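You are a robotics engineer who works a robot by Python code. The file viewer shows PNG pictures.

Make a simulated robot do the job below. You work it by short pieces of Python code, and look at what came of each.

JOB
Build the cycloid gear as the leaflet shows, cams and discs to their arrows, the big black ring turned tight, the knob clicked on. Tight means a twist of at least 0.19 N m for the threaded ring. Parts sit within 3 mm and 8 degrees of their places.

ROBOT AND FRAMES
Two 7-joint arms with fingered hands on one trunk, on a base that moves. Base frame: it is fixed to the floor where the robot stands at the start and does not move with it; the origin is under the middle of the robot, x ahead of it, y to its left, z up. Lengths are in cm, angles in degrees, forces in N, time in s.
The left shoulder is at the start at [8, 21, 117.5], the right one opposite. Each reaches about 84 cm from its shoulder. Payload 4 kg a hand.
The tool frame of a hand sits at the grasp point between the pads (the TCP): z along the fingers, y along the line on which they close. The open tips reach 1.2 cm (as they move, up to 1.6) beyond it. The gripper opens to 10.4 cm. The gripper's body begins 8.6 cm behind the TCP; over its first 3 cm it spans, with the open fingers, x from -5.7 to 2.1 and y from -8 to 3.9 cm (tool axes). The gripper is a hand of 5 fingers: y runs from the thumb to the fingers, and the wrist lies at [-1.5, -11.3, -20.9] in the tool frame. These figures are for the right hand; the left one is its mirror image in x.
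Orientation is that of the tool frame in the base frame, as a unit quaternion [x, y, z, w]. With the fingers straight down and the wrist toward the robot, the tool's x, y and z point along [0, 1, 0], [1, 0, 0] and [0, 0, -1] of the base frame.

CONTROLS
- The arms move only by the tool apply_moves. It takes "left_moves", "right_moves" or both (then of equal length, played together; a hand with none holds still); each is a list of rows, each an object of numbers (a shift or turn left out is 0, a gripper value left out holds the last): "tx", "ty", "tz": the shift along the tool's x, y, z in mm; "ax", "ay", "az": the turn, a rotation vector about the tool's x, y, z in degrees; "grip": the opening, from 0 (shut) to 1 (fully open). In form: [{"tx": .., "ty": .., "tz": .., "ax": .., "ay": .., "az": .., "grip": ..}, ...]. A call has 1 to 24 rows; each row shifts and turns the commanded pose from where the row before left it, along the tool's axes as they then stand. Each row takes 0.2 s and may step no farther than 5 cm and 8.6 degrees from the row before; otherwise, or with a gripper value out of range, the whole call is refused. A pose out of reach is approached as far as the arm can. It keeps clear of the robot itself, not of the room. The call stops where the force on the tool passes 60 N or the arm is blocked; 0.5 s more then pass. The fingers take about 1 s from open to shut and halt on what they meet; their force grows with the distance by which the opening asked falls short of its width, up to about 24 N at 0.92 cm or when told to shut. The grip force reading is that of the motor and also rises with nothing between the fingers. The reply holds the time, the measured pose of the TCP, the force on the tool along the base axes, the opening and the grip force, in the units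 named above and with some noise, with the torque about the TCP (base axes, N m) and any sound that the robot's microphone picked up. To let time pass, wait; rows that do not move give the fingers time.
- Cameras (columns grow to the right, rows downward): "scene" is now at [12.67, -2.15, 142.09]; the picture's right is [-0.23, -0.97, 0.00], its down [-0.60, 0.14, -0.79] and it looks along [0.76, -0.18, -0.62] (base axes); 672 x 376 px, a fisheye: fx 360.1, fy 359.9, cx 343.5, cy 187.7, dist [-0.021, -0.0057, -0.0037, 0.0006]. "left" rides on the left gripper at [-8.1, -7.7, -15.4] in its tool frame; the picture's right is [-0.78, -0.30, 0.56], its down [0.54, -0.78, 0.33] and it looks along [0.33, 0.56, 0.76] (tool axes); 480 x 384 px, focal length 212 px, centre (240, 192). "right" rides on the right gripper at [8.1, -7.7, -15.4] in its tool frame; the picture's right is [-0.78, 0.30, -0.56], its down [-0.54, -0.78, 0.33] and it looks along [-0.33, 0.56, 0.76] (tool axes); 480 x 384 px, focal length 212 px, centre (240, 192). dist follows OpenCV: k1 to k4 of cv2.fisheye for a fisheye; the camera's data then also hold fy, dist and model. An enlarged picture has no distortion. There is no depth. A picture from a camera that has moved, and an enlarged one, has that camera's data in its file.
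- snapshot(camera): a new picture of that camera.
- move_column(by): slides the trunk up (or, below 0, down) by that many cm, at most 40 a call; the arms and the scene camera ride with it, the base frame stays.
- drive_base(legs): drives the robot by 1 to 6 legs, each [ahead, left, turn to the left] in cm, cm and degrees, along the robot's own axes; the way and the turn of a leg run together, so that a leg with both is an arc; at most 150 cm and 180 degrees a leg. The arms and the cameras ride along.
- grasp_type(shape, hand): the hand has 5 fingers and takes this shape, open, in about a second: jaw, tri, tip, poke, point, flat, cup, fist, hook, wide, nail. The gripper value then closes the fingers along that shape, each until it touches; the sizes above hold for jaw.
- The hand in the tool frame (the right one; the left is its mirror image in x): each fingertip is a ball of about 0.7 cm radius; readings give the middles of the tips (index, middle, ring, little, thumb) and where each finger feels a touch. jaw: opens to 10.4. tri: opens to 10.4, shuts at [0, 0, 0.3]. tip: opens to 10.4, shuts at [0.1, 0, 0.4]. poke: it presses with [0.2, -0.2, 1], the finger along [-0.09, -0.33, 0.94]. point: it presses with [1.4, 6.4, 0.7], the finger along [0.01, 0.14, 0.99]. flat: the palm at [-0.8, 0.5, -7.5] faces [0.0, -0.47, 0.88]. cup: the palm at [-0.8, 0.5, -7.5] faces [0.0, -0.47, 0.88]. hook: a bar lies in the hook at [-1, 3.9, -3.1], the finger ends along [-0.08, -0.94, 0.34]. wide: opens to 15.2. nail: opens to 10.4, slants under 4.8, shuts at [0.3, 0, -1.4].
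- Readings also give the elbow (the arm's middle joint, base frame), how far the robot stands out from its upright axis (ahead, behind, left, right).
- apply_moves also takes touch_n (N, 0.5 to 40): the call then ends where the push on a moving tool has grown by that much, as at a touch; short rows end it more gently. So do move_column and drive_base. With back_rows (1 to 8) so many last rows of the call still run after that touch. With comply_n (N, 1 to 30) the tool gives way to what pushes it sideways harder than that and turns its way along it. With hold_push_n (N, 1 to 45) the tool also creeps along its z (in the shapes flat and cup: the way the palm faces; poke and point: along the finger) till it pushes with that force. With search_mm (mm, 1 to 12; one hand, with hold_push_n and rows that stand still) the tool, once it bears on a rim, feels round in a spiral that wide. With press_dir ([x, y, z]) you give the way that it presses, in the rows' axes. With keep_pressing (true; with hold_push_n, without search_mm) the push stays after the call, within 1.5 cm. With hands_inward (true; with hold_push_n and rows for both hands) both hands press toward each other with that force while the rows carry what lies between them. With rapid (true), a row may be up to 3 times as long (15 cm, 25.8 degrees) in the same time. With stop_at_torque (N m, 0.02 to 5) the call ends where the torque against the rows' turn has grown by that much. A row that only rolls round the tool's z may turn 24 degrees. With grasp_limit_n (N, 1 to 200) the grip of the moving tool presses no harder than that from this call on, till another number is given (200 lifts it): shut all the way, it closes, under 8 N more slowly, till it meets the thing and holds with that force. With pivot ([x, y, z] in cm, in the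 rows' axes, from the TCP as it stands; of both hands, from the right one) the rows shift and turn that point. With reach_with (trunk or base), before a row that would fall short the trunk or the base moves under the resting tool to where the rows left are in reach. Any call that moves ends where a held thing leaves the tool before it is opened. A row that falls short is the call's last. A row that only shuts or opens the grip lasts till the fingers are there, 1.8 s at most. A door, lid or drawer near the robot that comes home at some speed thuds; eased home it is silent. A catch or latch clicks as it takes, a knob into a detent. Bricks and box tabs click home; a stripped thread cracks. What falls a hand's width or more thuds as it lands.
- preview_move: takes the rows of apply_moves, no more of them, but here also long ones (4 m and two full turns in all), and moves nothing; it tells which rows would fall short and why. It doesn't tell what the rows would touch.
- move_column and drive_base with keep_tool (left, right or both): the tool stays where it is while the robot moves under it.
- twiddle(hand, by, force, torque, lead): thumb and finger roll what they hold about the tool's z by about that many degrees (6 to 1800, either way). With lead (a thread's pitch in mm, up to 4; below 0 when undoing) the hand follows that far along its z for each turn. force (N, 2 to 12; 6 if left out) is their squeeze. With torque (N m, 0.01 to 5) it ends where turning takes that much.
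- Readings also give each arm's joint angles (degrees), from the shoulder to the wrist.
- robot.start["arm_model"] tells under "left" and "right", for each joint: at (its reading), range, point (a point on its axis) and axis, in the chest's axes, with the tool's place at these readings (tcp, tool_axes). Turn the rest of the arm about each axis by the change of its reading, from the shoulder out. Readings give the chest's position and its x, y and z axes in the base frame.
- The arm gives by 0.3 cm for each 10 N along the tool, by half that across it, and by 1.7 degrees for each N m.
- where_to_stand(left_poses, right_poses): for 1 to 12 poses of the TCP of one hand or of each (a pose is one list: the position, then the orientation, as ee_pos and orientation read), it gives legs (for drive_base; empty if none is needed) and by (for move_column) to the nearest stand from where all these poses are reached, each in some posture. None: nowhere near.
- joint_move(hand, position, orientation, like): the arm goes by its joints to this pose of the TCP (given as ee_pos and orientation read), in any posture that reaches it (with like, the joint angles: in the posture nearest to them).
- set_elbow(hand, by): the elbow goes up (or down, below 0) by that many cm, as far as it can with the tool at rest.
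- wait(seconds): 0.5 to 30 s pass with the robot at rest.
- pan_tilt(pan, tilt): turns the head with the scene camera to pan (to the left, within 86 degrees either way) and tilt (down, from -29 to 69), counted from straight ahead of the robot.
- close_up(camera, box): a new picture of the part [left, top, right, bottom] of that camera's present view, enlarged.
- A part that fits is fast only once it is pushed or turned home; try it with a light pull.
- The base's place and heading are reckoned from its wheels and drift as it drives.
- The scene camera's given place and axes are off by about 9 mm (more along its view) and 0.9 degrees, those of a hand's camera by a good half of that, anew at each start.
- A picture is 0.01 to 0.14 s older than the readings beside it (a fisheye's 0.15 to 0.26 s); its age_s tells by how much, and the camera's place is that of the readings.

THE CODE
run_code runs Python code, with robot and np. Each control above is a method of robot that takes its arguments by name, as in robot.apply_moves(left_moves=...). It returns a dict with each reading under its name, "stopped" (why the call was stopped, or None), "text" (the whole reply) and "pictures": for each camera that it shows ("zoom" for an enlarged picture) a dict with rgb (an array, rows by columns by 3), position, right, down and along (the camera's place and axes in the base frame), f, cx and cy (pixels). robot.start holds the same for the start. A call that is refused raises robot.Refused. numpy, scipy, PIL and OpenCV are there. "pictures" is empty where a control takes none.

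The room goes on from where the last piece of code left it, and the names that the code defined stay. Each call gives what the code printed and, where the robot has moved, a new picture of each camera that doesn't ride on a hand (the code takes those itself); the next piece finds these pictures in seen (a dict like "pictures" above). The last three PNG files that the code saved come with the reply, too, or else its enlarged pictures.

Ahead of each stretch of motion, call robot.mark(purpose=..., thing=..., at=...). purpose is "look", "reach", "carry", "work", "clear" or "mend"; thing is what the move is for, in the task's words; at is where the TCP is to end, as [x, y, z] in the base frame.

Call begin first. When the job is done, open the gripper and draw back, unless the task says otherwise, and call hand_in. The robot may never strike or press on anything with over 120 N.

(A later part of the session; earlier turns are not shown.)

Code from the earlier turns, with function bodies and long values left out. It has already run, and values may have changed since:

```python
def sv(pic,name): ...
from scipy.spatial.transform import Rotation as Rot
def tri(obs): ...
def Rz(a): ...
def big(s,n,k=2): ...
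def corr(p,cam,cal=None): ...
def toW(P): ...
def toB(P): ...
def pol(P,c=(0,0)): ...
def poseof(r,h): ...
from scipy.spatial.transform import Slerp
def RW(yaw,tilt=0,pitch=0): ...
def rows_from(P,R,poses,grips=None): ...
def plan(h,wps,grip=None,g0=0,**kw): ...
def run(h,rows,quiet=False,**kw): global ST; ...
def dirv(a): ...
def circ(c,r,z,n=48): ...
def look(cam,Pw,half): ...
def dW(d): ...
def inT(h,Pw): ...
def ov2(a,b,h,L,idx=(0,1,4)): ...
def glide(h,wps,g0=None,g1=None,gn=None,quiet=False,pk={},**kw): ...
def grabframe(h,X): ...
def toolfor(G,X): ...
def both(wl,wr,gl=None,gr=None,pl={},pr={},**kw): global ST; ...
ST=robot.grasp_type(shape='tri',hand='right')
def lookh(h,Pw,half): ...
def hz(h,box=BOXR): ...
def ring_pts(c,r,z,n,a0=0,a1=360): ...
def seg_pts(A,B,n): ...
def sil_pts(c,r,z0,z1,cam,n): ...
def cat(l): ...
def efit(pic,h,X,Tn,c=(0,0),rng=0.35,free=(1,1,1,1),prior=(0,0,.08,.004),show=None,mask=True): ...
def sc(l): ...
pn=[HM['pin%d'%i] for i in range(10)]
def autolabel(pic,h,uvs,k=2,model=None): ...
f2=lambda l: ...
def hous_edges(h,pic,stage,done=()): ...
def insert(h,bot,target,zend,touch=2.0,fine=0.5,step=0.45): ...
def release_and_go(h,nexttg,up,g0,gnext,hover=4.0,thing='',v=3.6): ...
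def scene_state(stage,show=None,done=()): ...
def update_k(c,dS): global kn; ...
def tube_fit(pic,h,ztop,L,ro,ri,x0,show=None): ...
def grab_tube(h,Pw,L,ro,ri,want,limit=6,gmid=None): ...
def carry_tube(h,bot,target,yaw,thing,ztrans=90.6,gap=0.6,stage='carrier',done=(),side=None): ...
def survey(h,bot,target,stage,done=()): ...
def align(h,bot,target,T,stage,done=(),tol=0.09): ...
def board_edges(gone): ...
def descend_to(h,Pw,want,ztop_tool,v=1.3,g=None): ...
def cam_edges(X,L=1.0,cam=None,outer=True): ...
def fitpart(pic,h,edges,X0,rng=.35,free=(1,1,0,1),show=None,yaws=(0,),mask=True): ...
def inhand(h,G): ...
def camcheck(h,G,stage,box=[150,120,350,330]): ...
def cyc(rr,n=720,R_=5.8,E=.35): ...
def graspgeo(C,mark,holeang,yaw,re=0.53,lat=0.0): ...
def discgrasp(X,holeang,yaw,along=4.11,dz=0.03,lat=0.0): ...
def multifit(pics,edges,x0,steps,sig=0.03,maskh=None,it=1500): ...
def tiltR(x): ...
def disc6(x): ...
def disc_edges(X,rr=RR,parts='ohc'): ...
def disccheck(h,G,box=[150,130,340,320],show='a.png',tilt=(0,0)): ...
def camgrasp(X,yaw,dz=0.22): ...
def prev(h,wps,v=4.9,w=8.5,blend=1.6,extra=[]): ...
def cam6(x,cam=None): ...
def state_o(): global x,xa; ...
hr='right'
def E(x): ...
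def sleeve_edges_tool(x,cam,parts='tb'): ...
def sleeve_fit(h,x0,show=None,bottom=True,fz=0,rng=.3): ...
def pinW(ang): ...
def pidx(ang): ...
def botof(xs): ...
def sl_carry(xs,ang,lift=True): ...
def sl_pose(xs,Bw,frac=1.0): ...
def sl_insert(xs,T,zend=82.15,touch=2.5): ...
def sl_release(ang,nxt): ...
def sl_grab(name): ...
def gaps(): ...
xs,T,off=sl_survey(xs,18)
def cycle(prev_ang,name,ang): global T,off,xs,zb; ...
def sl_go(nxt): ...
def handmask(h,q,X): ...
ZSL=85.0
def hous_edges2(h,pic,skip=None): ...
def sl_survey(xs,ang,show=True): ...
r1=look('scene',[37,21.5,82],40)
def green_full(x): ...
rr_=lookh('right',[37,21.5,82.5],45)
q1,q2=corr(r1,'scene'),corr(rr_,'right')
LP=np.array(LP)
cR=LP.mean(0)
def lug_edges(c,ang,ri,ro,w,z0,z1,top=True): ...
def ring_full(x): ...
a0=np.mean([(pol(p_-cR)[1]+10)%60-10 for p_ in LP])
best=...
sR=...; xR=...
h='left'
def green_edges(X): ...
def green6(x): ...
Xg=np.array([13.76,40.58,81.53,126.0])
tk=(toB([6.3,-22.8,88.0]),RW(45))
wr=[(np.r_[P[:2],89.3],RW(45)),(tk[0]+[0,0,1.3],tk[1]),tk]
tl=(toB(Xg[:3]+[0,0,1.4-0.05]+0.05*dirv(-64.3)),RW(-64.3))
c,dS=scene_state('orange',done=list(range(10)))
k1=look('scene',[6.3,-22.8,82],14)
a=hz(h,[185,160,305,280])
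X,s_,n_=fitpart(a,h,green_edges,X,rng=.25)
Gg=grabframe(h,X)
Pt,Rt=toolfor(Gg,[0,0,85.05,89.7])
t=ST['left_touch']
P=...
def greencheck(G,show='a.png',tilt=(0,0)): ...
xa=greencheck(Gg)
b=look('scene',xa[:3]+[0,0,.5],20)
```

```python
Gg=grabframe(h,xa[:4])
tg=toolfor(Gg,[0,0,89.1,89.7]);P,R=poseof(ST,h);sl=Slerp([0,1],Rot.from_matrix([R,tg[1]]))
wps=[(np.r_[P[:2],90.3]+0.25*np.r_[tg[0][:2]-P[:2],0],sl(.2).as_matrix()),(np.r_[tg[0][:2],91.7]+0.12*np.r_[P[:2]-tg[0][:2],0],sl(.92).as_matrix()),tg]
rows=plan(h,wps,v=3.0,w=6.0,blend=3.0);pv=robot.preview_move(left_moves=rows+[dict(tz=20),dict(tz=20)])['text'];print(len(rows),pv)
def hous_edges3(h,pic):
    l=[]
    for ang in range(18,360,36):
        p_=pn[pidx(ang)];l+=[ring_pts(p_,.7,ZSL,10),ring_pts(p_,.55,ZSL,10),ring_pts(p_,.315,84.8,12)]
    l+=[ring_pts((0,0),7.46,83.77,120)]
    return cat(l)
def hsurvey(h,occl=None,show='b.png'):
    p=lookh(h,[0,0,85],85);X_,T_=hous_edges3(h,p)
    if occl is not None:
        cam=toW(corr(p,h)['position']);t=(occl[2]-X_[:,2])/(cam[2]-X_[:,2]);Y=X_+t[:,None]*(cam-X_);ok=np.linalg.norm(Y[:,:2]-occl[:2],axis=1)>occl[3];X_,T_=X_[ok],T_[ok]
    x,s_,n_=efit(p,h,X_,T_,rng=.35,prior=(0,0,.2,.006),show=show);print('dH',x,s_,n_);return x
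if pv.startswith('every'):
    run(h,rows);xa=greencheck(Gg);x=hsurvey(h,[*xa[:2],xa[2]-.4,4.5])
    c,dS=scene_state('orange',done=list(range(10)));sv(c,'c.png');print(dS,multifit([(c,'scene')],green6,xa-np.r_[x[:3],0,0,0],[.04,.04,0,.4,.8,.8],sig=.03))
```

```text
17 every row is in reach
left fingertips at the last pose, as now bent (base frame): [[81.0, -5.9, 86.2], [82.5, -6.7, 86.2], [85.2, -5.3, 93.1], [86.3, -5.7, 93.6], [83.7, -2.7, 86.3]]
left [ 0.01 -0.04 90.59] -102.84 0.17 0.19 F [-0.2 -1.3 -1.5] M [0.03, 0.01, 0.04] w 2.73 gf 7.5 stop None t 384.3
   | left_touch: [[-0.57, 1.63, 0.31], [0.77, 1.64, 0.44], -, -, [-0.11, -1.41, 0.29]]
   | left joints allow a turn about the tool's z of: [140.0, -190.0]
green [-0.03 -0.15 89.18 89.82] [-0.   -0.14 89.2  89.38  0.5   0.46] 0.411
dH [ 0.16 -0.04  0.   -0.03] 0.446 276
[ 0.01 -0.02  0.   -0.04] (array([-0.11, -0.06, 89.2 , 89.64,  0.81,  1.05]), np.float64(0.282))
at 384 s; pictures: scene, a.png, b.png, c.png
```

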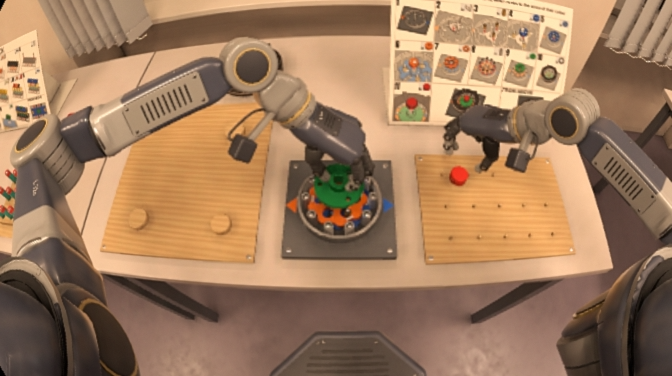

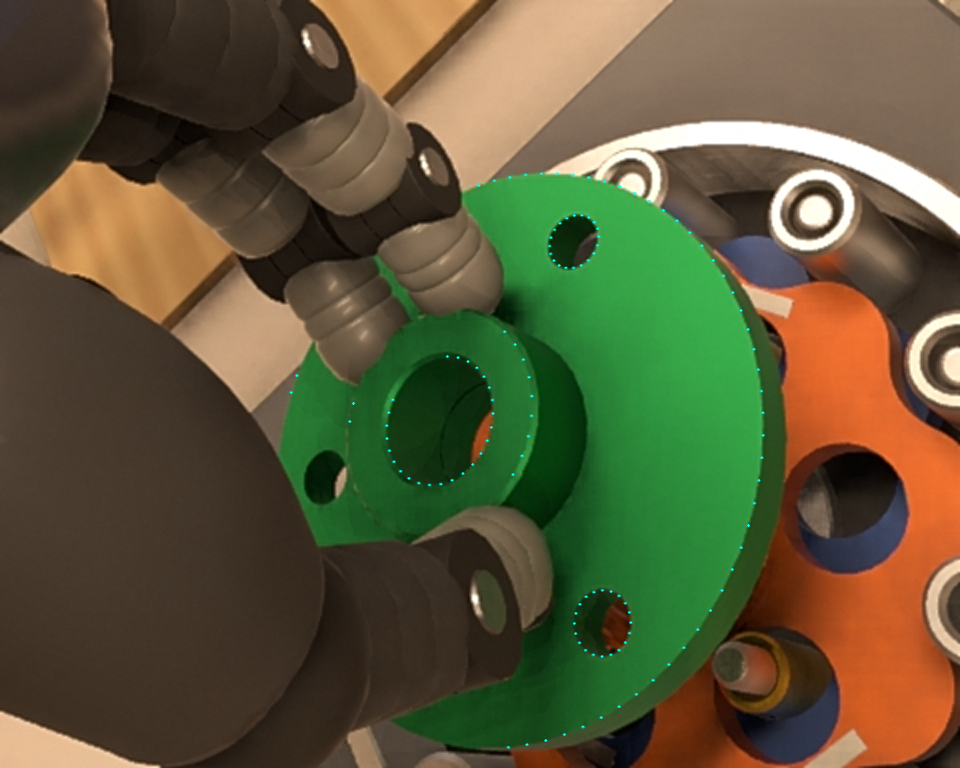

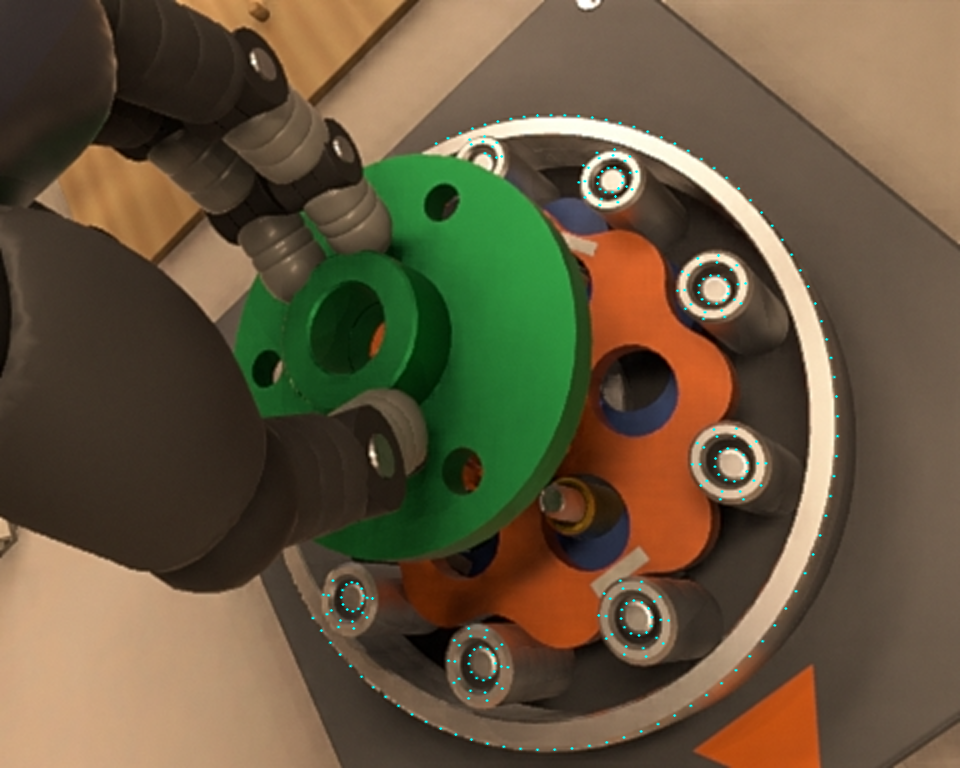

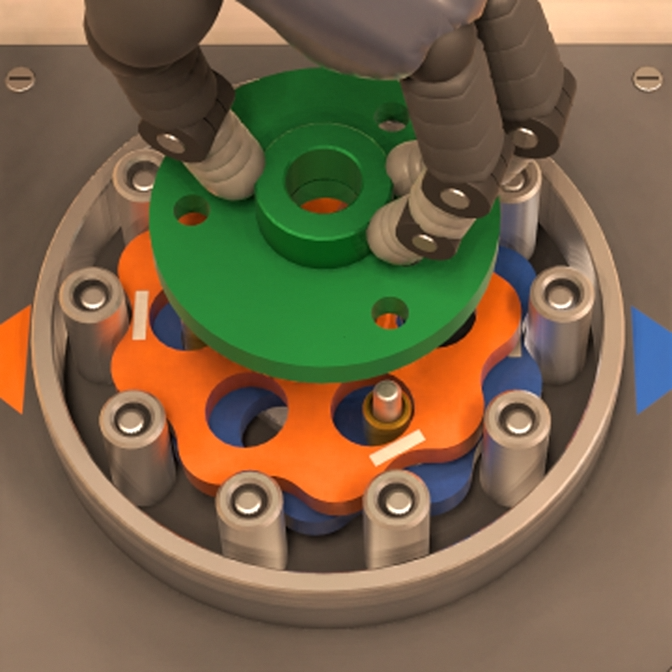

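```python
Gg=grabframe(h,xa[:4]);P,R=poseof(ST,h)
ps=[toolfor(Gg,[x[0]-0.02,x[1]-0.025,z,89.7+x[3]-0.1]) for z in(89.0,88.75,88.5,88.25,87.95,87.55,87.1,86.7,86.4,86.2)]
run(h,rows_from(P,R,ps),touch_n=3)
def gstate():
    global xa,x,xs
    xa=greencheck(Gg);x=hsurvey(h,[*xa[:2],xa[2]-.4,4.5]);print('rel',xa[:4]-x)
    c,dS=scene_state('orange',done=list(range(10)));sv(c,'c.png');xs,ss=multifit([(c,'scene')],green6,xa-np.r_[x[:3],0,0,0],[.04,.04,0,.4,.8,.8],sig=.03);print('scene rel',xs[:4]-dS,xs[4:],ss)
gstate()
```

```text
left [ 0.14  0.31 87.67] -102.87 0.28 0.17 F [-1.6 -1.3 -0.5] M [0.01, 0.05, -0.02] w 2.76 gf 7.3 stop stopped in row 10 (left hand): the force on the tool changed by as much as was asked; the commanded pose now lies on the row's line, as far along as the tool got t 387.8
   | left_touch: [[-0.63, 1.59, 0.35], [0.83, 1.56, 0.32], -, -, [-0.08, -1.38, 0.34]]
   | left joints allow a turn about the tool's z of: [140.0, -190.0]
   | stopped in row 10 (left hand): the force on the tool changed by as much as was asked; the commanded pose now lies on the row's line, as far along as the tool got
green [ 0.13  0.2  86.28 89.36] [ 0.14  0.17 86.32 91.71 -1.18 -1.38] 0.424
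dH [0.05 0.09 0.04 0.04] 0.448 269
rel [ 0.09  0.08 86.27 91.67]
scene rel [ 0.09  0.03 86.27 92.42] [-0.28 -0.93] 0.299
at 388 s; pictures: scene, a.png, b.png, c.png
```

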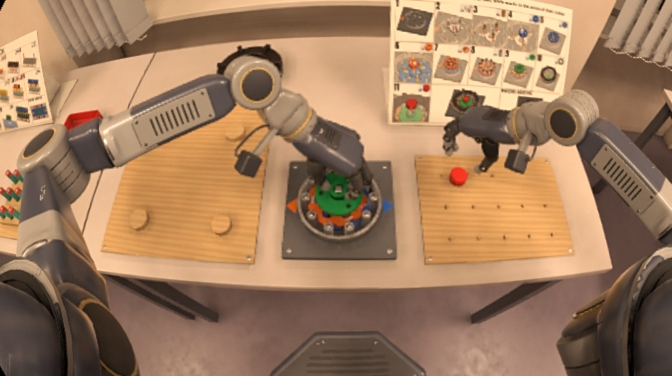

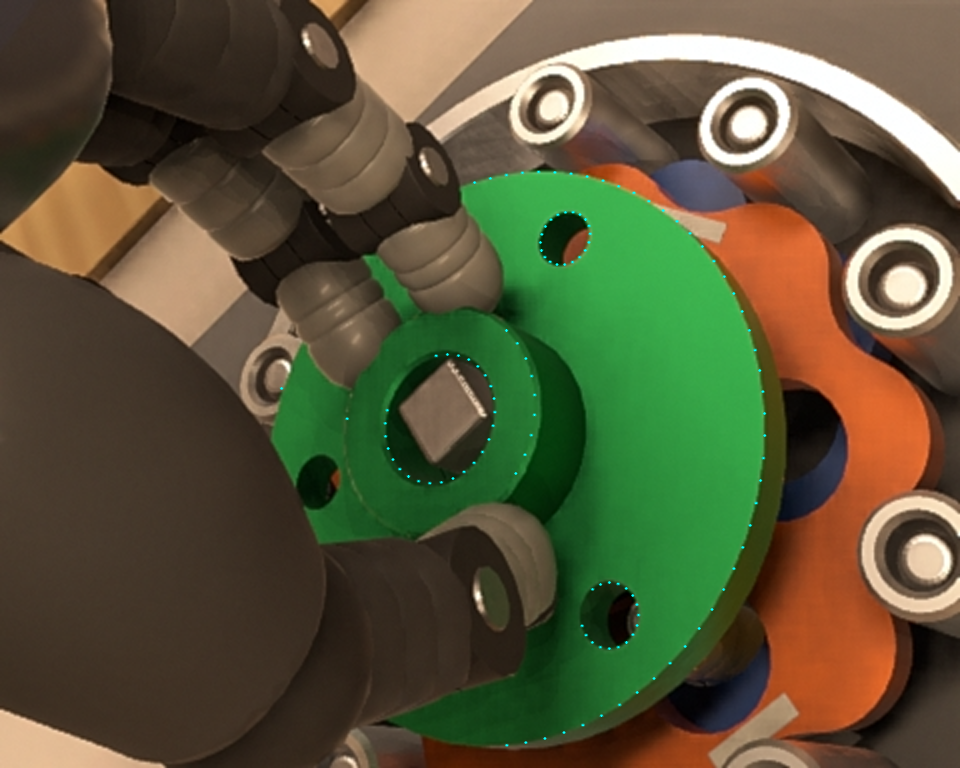

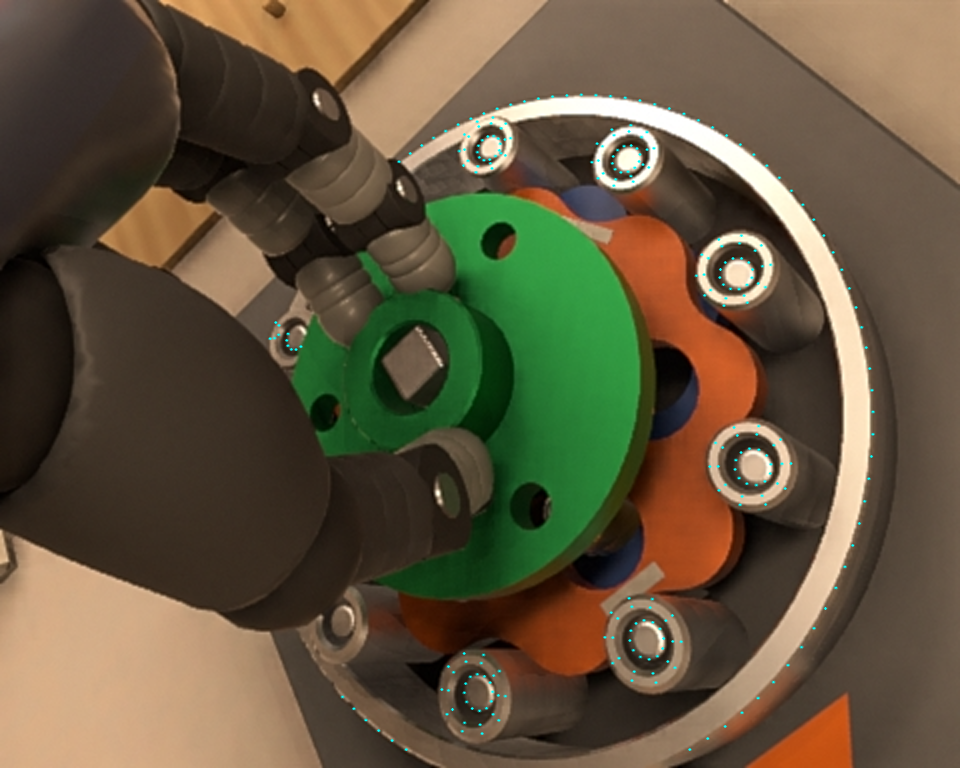

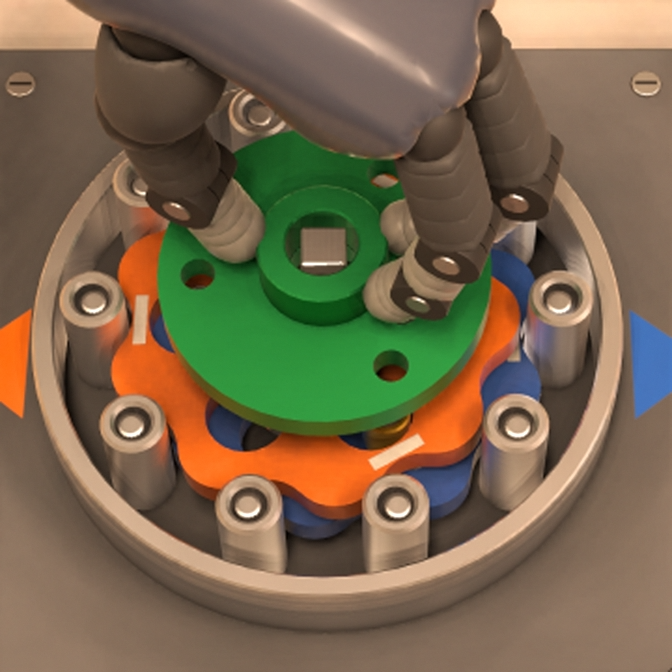

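```python
Gg=grabframe(h,xa[:4]);P,R=poseof(ST,h)
ps=[toolfor(Gg,[xa[0]-0.13,xa[1]-0.085,z,xa[3]-2.0]) for z in(86.25,86.1,85.95,85.8,85.65,85.45,85.25,85.1,85.0)]
run(h,rows_from(P,R,ps),touch_n=3.5)
gstate()
```

```text
left [ 0.09  0.13 87.18] -104.76 0.14 0.08 F [-0.3 -0.8 -1.1] M [0.0, 0.01, 0.02] w 2.73 gf 7.5 stop stopped in row 6 (left hand): the force on the tool changed by as much as was asked; the commanded pose now lies on the row's line, as far along as the tool got t 389.6
   | left_touch: [[-0.6, 1.63, 0.38], [0.71, 1.54, 0.39], -, -, [-0.04, -1.37, 0.29]]
   | left joints allow a turn about the tool's z of: [140.0, -190.0]
   | stopped in row 6 (left hand): the force on the tool changed by as much as was asked; the commanded pose now lies on the row's line, as far along as the tool got
green [ 0.08 -0.01 85.83 89.82] [ 0.07  0.03 85.87 87.85 -0.07  0.34] 0.39
dH [ 0.07 -0.07  0.01 -0.02] 0.448 275
rel [ 0.    0.1  85.86 87.86]
scene rel [ 0.03  0.07 85.86 87.39] [ 0.07 -0.14] 0.253
at 390 s; pictures: scene, a.png, b.png, c.png
```

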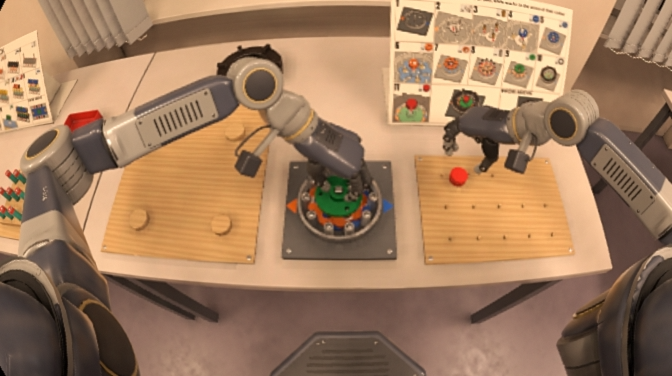

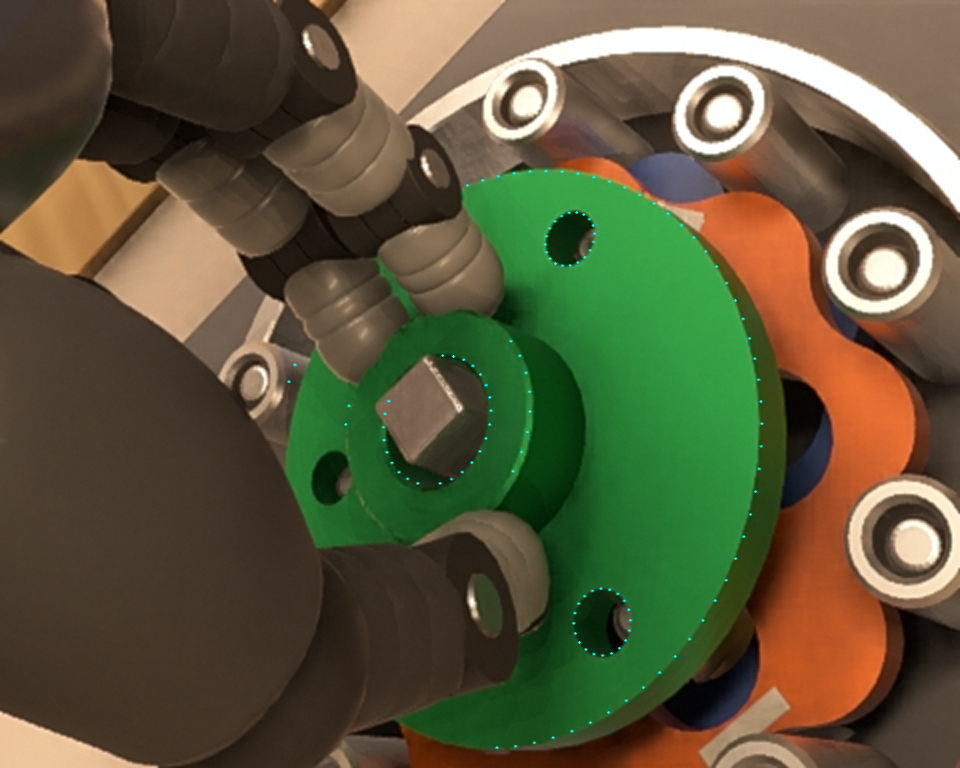

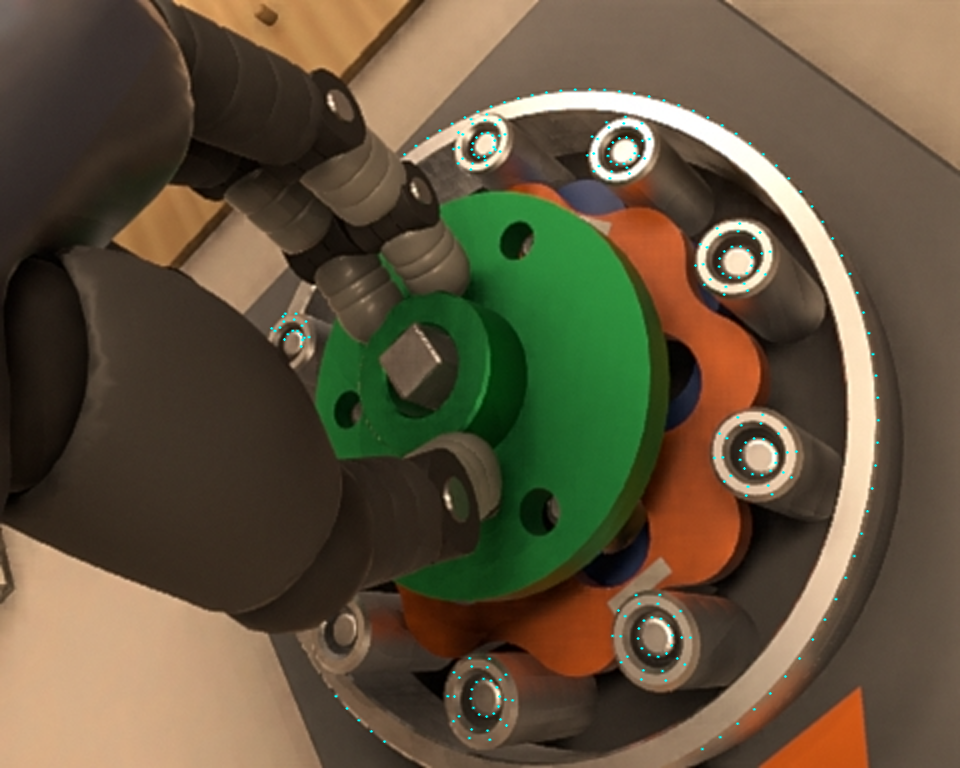

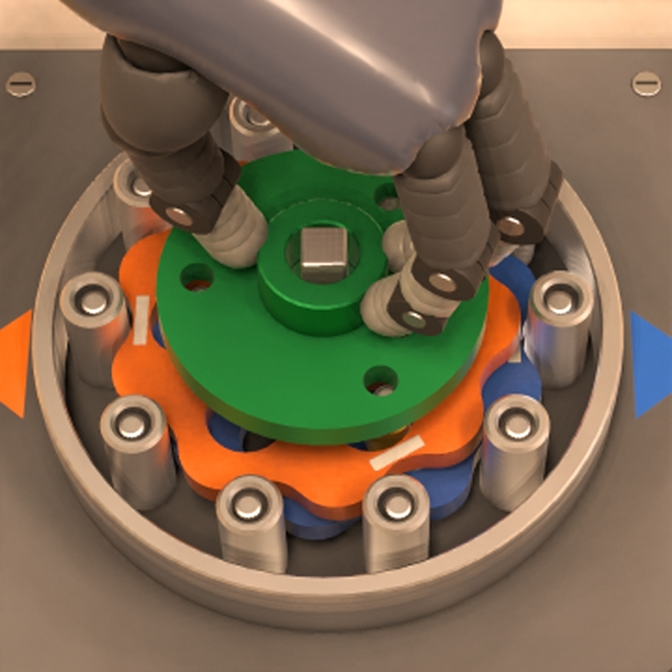

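```python
Gg=grabframe(h,xa[:4]);P,R=poseof(ST,h)
ps=[toolfor(Gg,[xa[0]-0.03,xa[1]-0.07,z,xa[3]+2.0]) for z in(85.92,85.85,85.7,85.55,85.35,85.2,85.05,84.95)]
run(h,rows_from(P,R,ps),touch_n=3.5)
gstate()
```

```text
left [-0.01  0.08 86.37] -102.5 0.14 0.08 F [-1.2 -0.9 -1. ] M [-0.01, 0.01, 0.0] w 2.75 gf 7.0 stop stopped in row 8 (left hand): the force on the tool changed by as much as was asked; the commanded pose now lies on the row's line, as far along as the tool got t 392.0
   | left_touch: [[-0.6, 1.63, 0.42], [0.72, 1.48, 0.35], -, -, [-0.05, -1.46, 0.27]]
   | left joints allow a turn about the tool's z of: [140.0, -190.0]
   | stopped in row 8 (left hand): the force on the tool changed by as much as was asked; the commanded pose now lies on the row's line, as far along as the tool got
green [-0.02 -0.02 85.06 90.1 ] [-0.02  0.04 85.05 91.59 -0.08 -0.52] 0.417
dH [ 0.08 -0.03 -0.06  0.05] 0.437 273
rel [-0.1   0.07 85.11 91.54]
scene rel [-0.12  0.01 85.11 91.49] [ 0.45 -0.19] 0.303
at 392 s; pictures: scene, a.png, b.png, c.png
```

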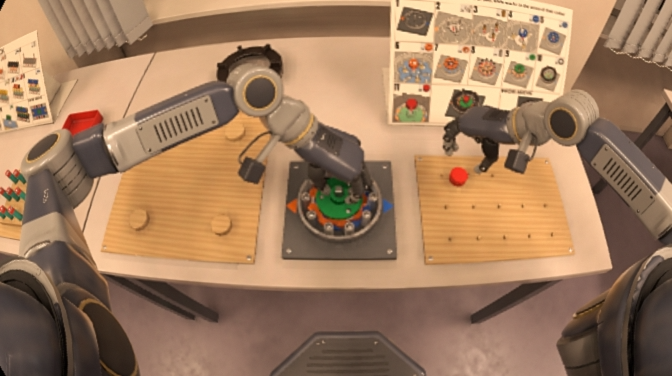

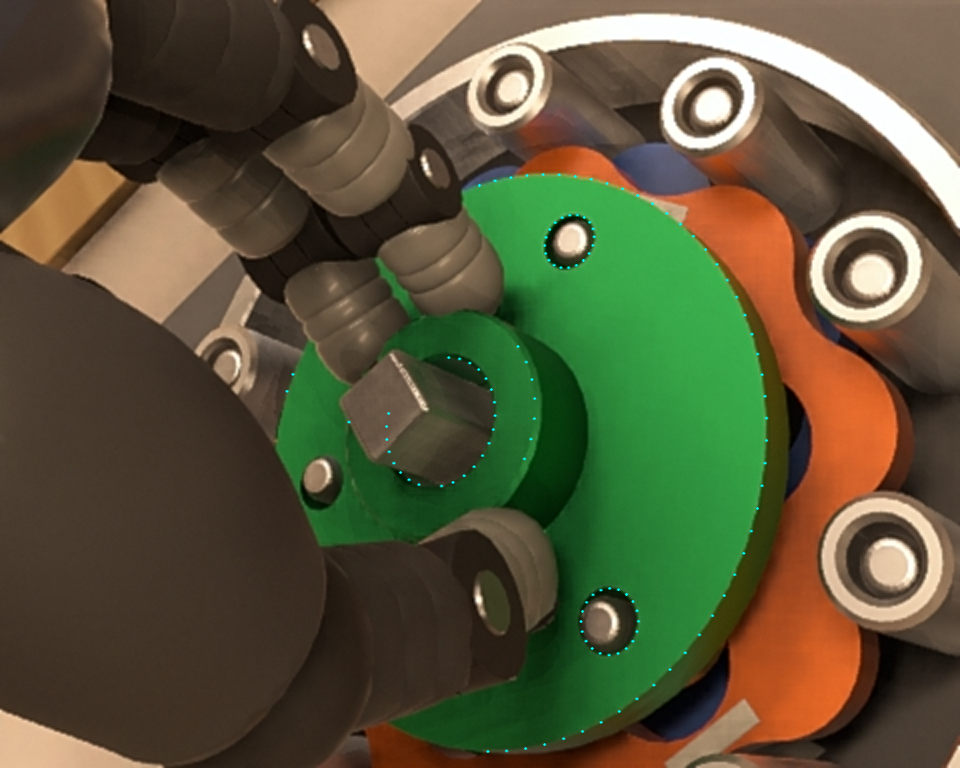

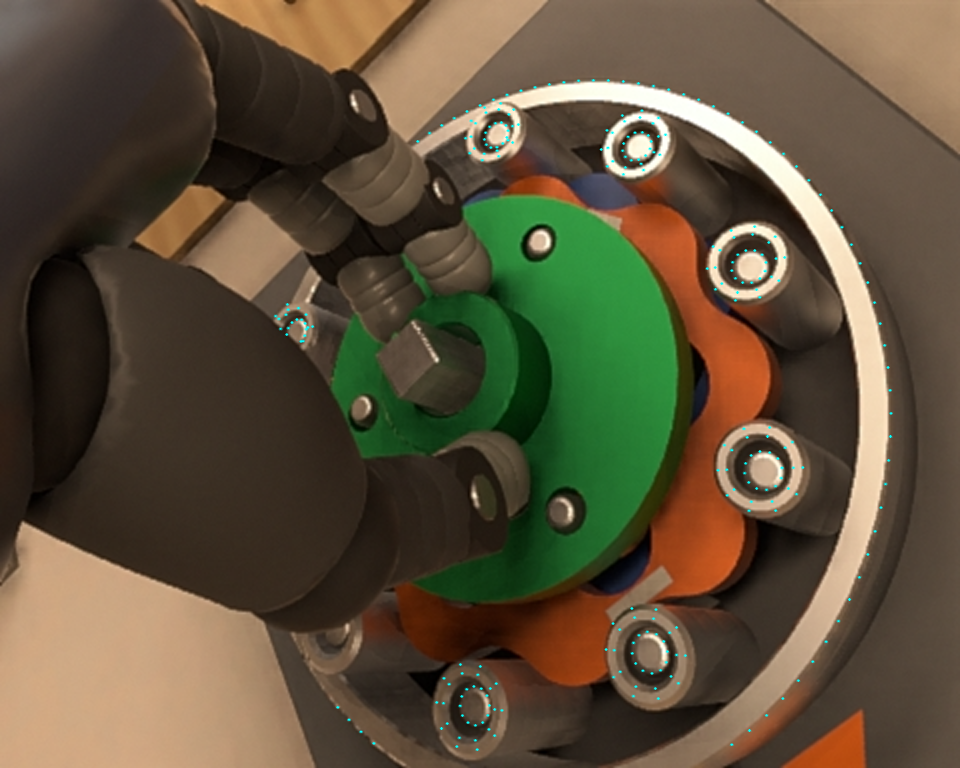

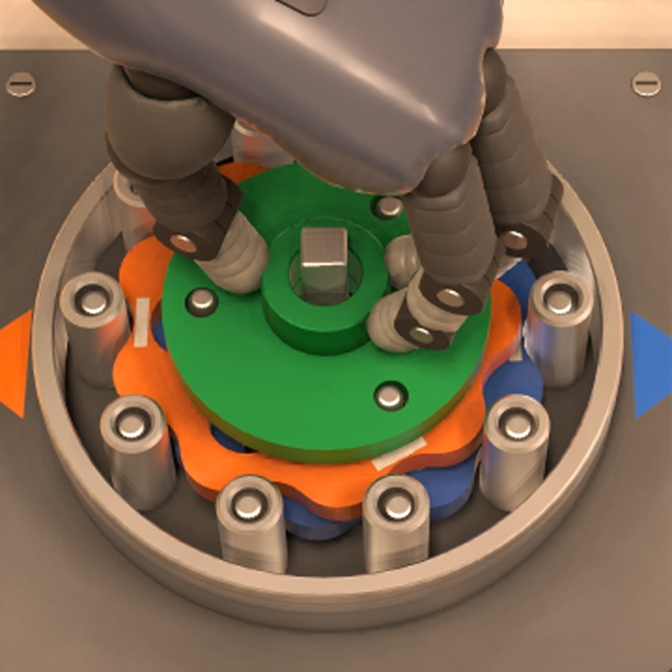

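```python
XR=np.array([38.24,23.27,82.51,28.25]);PITCH=-9
def ringgrasp(X,g,pitch=PITCH,dz=0.0,r=6.92):
    """fingers inside the opening, ball centres 0.33 under the top face"""
    Rg=RW(g-180,0,pitch);F=np.r_[X[:2],X[2]-0.33+dz]+(r-2.08)*dirv(g)
    return toB(F)-Rg@np.array([0,2.08,0.38]),Rg
P,R=poseof(ST,h);up=(P+[0,0,4.5],R)
for pit in(-9,-14):
    tg=ringgrasp(XR,178.25,pit);print(pit,toW(tg[0]),prev(h,[up,(tg[0]+[0,0,7],tg[1]),tg]))
    for g in(150,120,90,60):
        pl=ringgrasp([0,0,86.3],g,pit);print('   ',g,prev(h,[up,(tg[0]+[0,0,7],tg[1]),tg,(tg[0]+[0,0,8.5],tg[1]),(pl[0]+[0,0,4.7],pl[1]),pl]))
tg=ringgrasp(XR,178.25)
print(robot.where_to_stand(left_poses=[list(tg[0])+list(Rot.from_matrix(tg[1]).as_quat())])['text'])
```

```text
-9 [31.29 23.48 82.23] (7, 'every row is in reach')
    150 (13, 'every row is in reach')
    120 (13, 'every row is in reach')
    90 (13, 'every row is in reach')
    60 (14, 'every row is in reach')
-14 [31.29 23.48 82.05] (7, 'every row is in reach')
    150 (13, 'every row is in reach')
    120 (13, 'every row is in reach')
    90 (13, 'every row is in reach')
    60 (14, 'every row is in reach')
legs: [[7.5, 0.0, 0.0]]
by: 0.0
at 392 s; pictures: scene
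```

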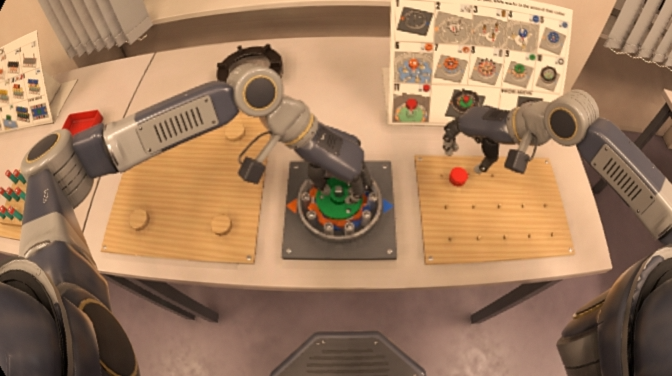

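```python
PITCH=-10
P,R=poseof(ST,h);tg=ringgrasp(XR,178.25,PITCH,dz=2.2)
wps=[(P+[0,0,4.6],R),(tg[0]+[0,0,3.8]-dW([2,0,0]),tg[1]),tg]
rows=plan(h,wps,v=3.4,w=7.5,blend=1.6);pv=robot.preview_move(left_moves=rows+[dict(tz=22,ty=-4)])['text'];print(len(rows),pv)
if pv.startswith('every'):
    robot.mark(purpose='clear',thing='green plate',at=list(P+[0,0,4.5]))
    run(h,[dict(grip=0.30),dict(grip=0.335)],quiet=True)
    robot.mark(purpose='reach',thing='black ring',at=list(tg[0]-[0,0,2.2]))
    glide(h,wps,0.335,0.41,gn=(4,-4),pk=dict(v=3.4,w=7.5,blend=1.6));print(ST['left_fingertips'],ST['left_joint angles'],ST['chest position'])
    a=hz(h,[110,60,370,300]);big(a,'a.png')
    b=look('scene',XR[:3]+[-2,0,1],42);sv(b,'b.png')
    c,dS=scene_state('orange',done=list(range(10)));sv(c,'c.png');print(dS,multifit([(c,'scene')],green6,[0,0,85.08,90,0,0],[.04,.04,0,.4,.8,.8],sig=.03))
```

```text
19 every row is in reach
left fingertips at the last pose, as now bent (base frame): [[120.8, 8.4, 82.2], [121.3, 10.0, 82.2], [118.4, 12.7, 88.6], [118.4, 13.9, 89.0], [117.2, 10.3, 81.6]]
left [31.49 23.54 84.46] -1.89 0.31 9.8 F [0.5 0.2 0.1] M [-0.01, 0.02, -0.01] w 4.3 gf 0.0 stop None t 398.0
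   | left joints allow a turn about the tool's z of: [10.0, -80.0]
[[-0.9, 2.82, 0.29], [0.86, 2.8, 0.4], [2.54, -0.66, -5.49], [3.67, -0.87, -6.16], [-0.03, -2.94, 0.29]] [34.1, 73.7, -94.3, 54.4, 53.8, -34.4, 34.2] [43.78, 4.06, 117.94]
[ 0.02 -0.02  0.   -0.57] (array([-0.09, -0.02, 85.08, 91.54, -0.37, -0.82]), np.float64(0.355))
at 398 s; pictures: scene, a.png, b.png, c.png
```

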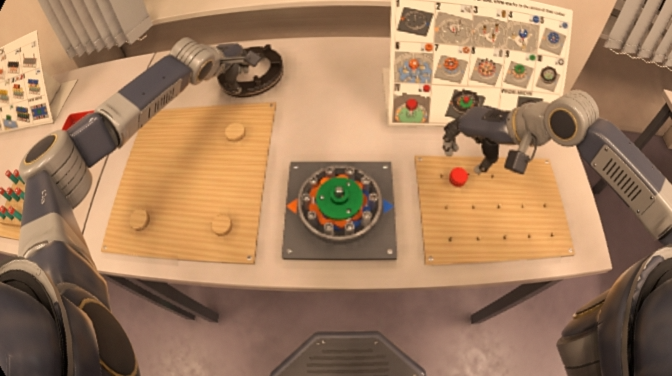

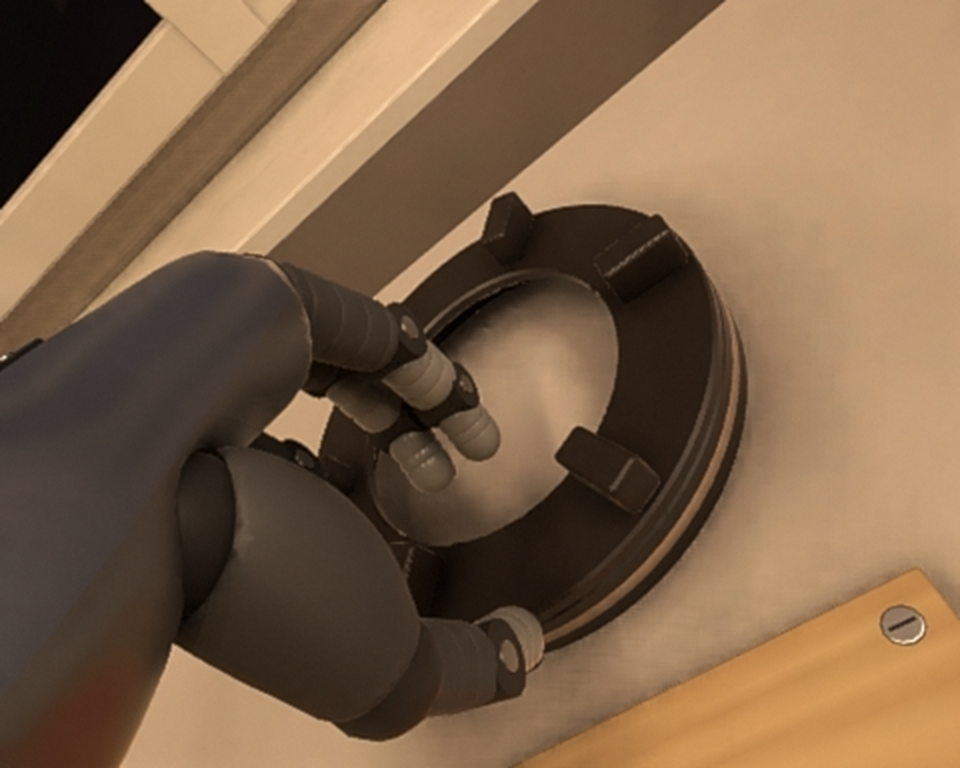

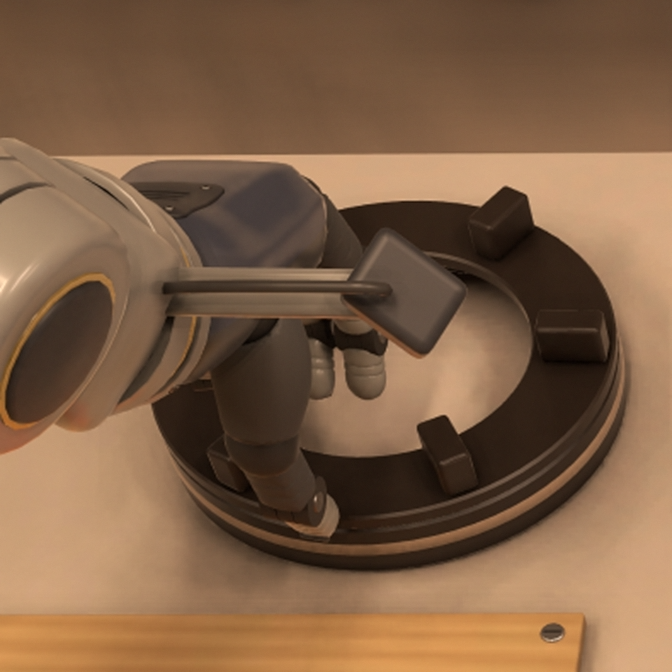

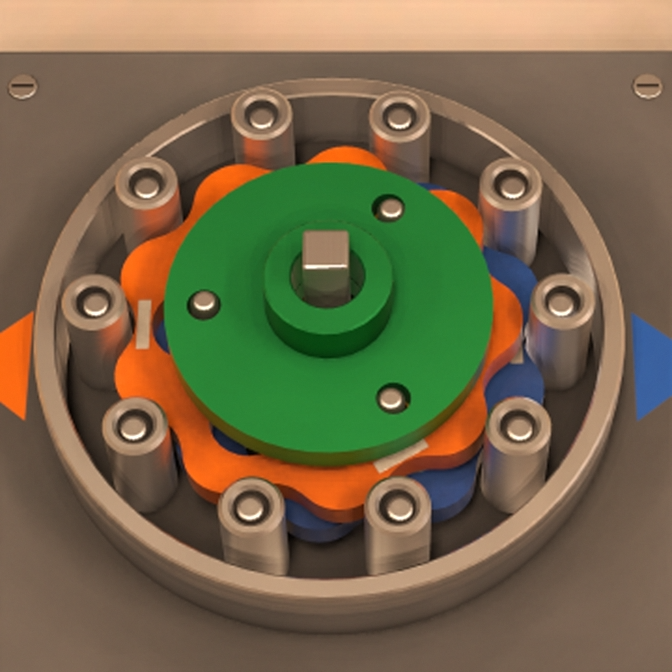

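```python
def ring_model(cam,S,parts='tlb'):
    """edges in the ring frame (top face z=0, lug at 0 deg); cam: camera position in that frame"""
    Ro,Ri,lri,lro,lw,lh,H,Rb,b0,b1=S;a0=np.degrees(np.arctan2(cam[1],cam[0]));l=[]
    if 't' in parts: l+=[ring_pts((0,0),Ro,0,110),ring_pts((0,0),Ri,0,80)]
    if 'b' in parts: l+=[ring_pts((0,0),Rb,-H,44,a0-52,a0+54),ring_pts((0,0),Rb,-b0,36,a0-50,a0+52),ring_pts((0,0),Rb,-b1,36,a0-50,a0+52)]
    if 'l' in parts:
        for k in range(6): l+=lug_edges((0,0),60*k,lri,lro,lw,0,lh,True)
    return cat(l)
def ringE(x,S,camW,parts='tlb'):
    Rr=tiltR(x)@Rz(x[3]);Xe,Te=ring_model((camW-x[:3])@Rr,S,parts);return Xe@Rr.T+x[:3],Te@Rr.T
def campos(p,c): return toW(corr(p,c)['position'])
a=hz(h,[170,105,340,275]);S0=np.array([8.43,5.42,5.95,8.3,1.05,1.45,2.5,8.55,1.15,1.6])
for pic,cn in((a,h),(r1,'scene')):
    cw=campos(pic,cn);y=np.r_[XR,0,0,S0]
    y,s=multifit([(pic,cn)],lambda y:ringE(y[:6],y[6:],cw,'tl'),y,[.08,.08,0,.5,0,0]+[0]*10,sig=.08)
    y,s=multifit([(pic,cn)],lambda y:ringE(y[:6],y[6:],cw,'tl'),y,[.04,.04,0,.3,0,0,.04,.04,.05,.05,.04,.04,0,0,0,0],sig=.04)
    y,s2=multifit([(pic,cn)],lambda y:ringE(y[:6],y[6:],cw,'b'),y,[0]*12+[.1,0,.1,.1],sig=.06);print(y,s,s2)
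    efit(pic,cn,*ringE(y[:6],y[6:],cw),rng=0,free=(0,0,0,0),show='a.png' if cn==h else 'b.png')
    if cn==h: ya=y
```

```text
[38.06 23.18 82.51 27.89  0.    0.    8.36  5.42  5.88  8.25  1.1   1.53  2.32  8.55  1.07  1.6 ] 0.374 0.448
[38.24 23.27 82.51 28.16  0.    0.    8.42  5.41  5.95  8.31  1.22  1.5   2.52  8.55  1.19  1.7 ] 0.349 0.453
at 398 s; pictures: a.png, b.png
```

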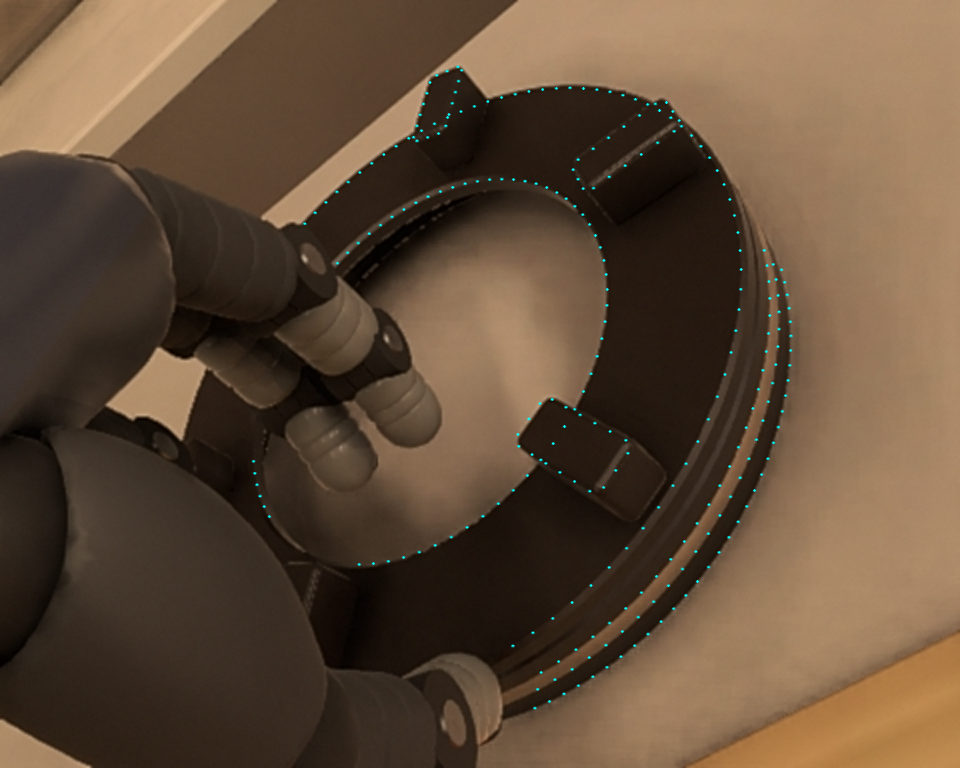

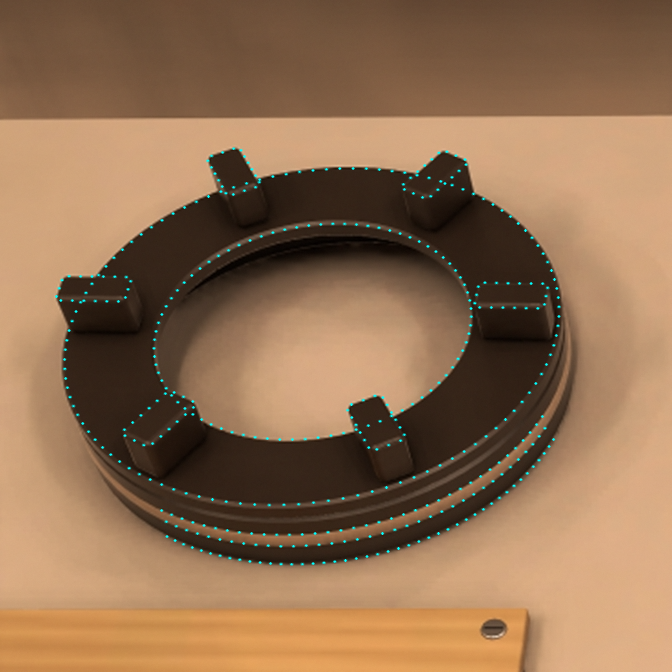

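```python
SR=np.array([8.39,5.415,5.92,8.28,1.15,1.51,2.42,8.52,1.13,1.63])
def ringfit(pic,cn,x0,steps=(.04,.04,.04,.3,.5,.5),show=None,parts='tlb',coarse=True):
    cw=campos(pic,cn);x=np.array(x0,float)
    if coarse: x,s=multifit([(pic,cn)],lambda y:ringE(y,SR,cw,parts),x,np.array(steps)*2,sig=.09)
    x,s=multifit([(pic,cn)],lambda y:ringE(y,SR,cw,parts),x,steps,sig=.04)
    if show: efit(pic,cn,*ringE(x,SR,cw,parts),rng=0,free=(0,0,0,0),show=show)
    return x,s
xr0,s=ringfit(a,h,ya[:6]);print(xr0,s)
XR=np.r_[ya[:2],82.5,ya[3]]
tg=ringgrasp(XR,XR[3]+150,PITCH)
glide(h,[tg],pk=dict(v=0.8),touch_n=2.5)
a=hz(h,[170,105,340,275]);xr1,s=ringfit(a,h,np.r_[XR,0,0],steps=(.04,.04,0,.3,0,0));print(xr1,s)
P,R=poseof(ST,h)
for i in(0,1,4):
    B=toW(P+R@np.array(ST['left_fingertips'][i]))-xr1[:3];print(i,pol(B),B[2])
b=look('scene',XR[:3]+[-5,0,1],22);ov2(a,b,h,[circ(xr1,5.415,82.5),circ(xr1,8.39,82.5)])
```

```text
[37.99 23.18 82.58 28.26 -0.35  0.5 ] 0.414
left [31.11 23.34 82.32] -1.85 -0.19 10.28 F [-0.9  0.5  0. ] M [-0.02, -0.03, 0.0] w 4.3 gf 0.1 stop None t 399.6
   | left joints allow a turn about the tool's z of: [0.0, -80.0]
[38.24 23.21 82.5  28.33  0.    0.  ] 0.383
0 (4.41, -168.8) 0.04115292663067294
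1 (4.37, 168.1) -0.07659699784531426
4 (9.97, 178.9) -0.9901125958054564
at 400 s; pictures: scene, a.png, b.png
```

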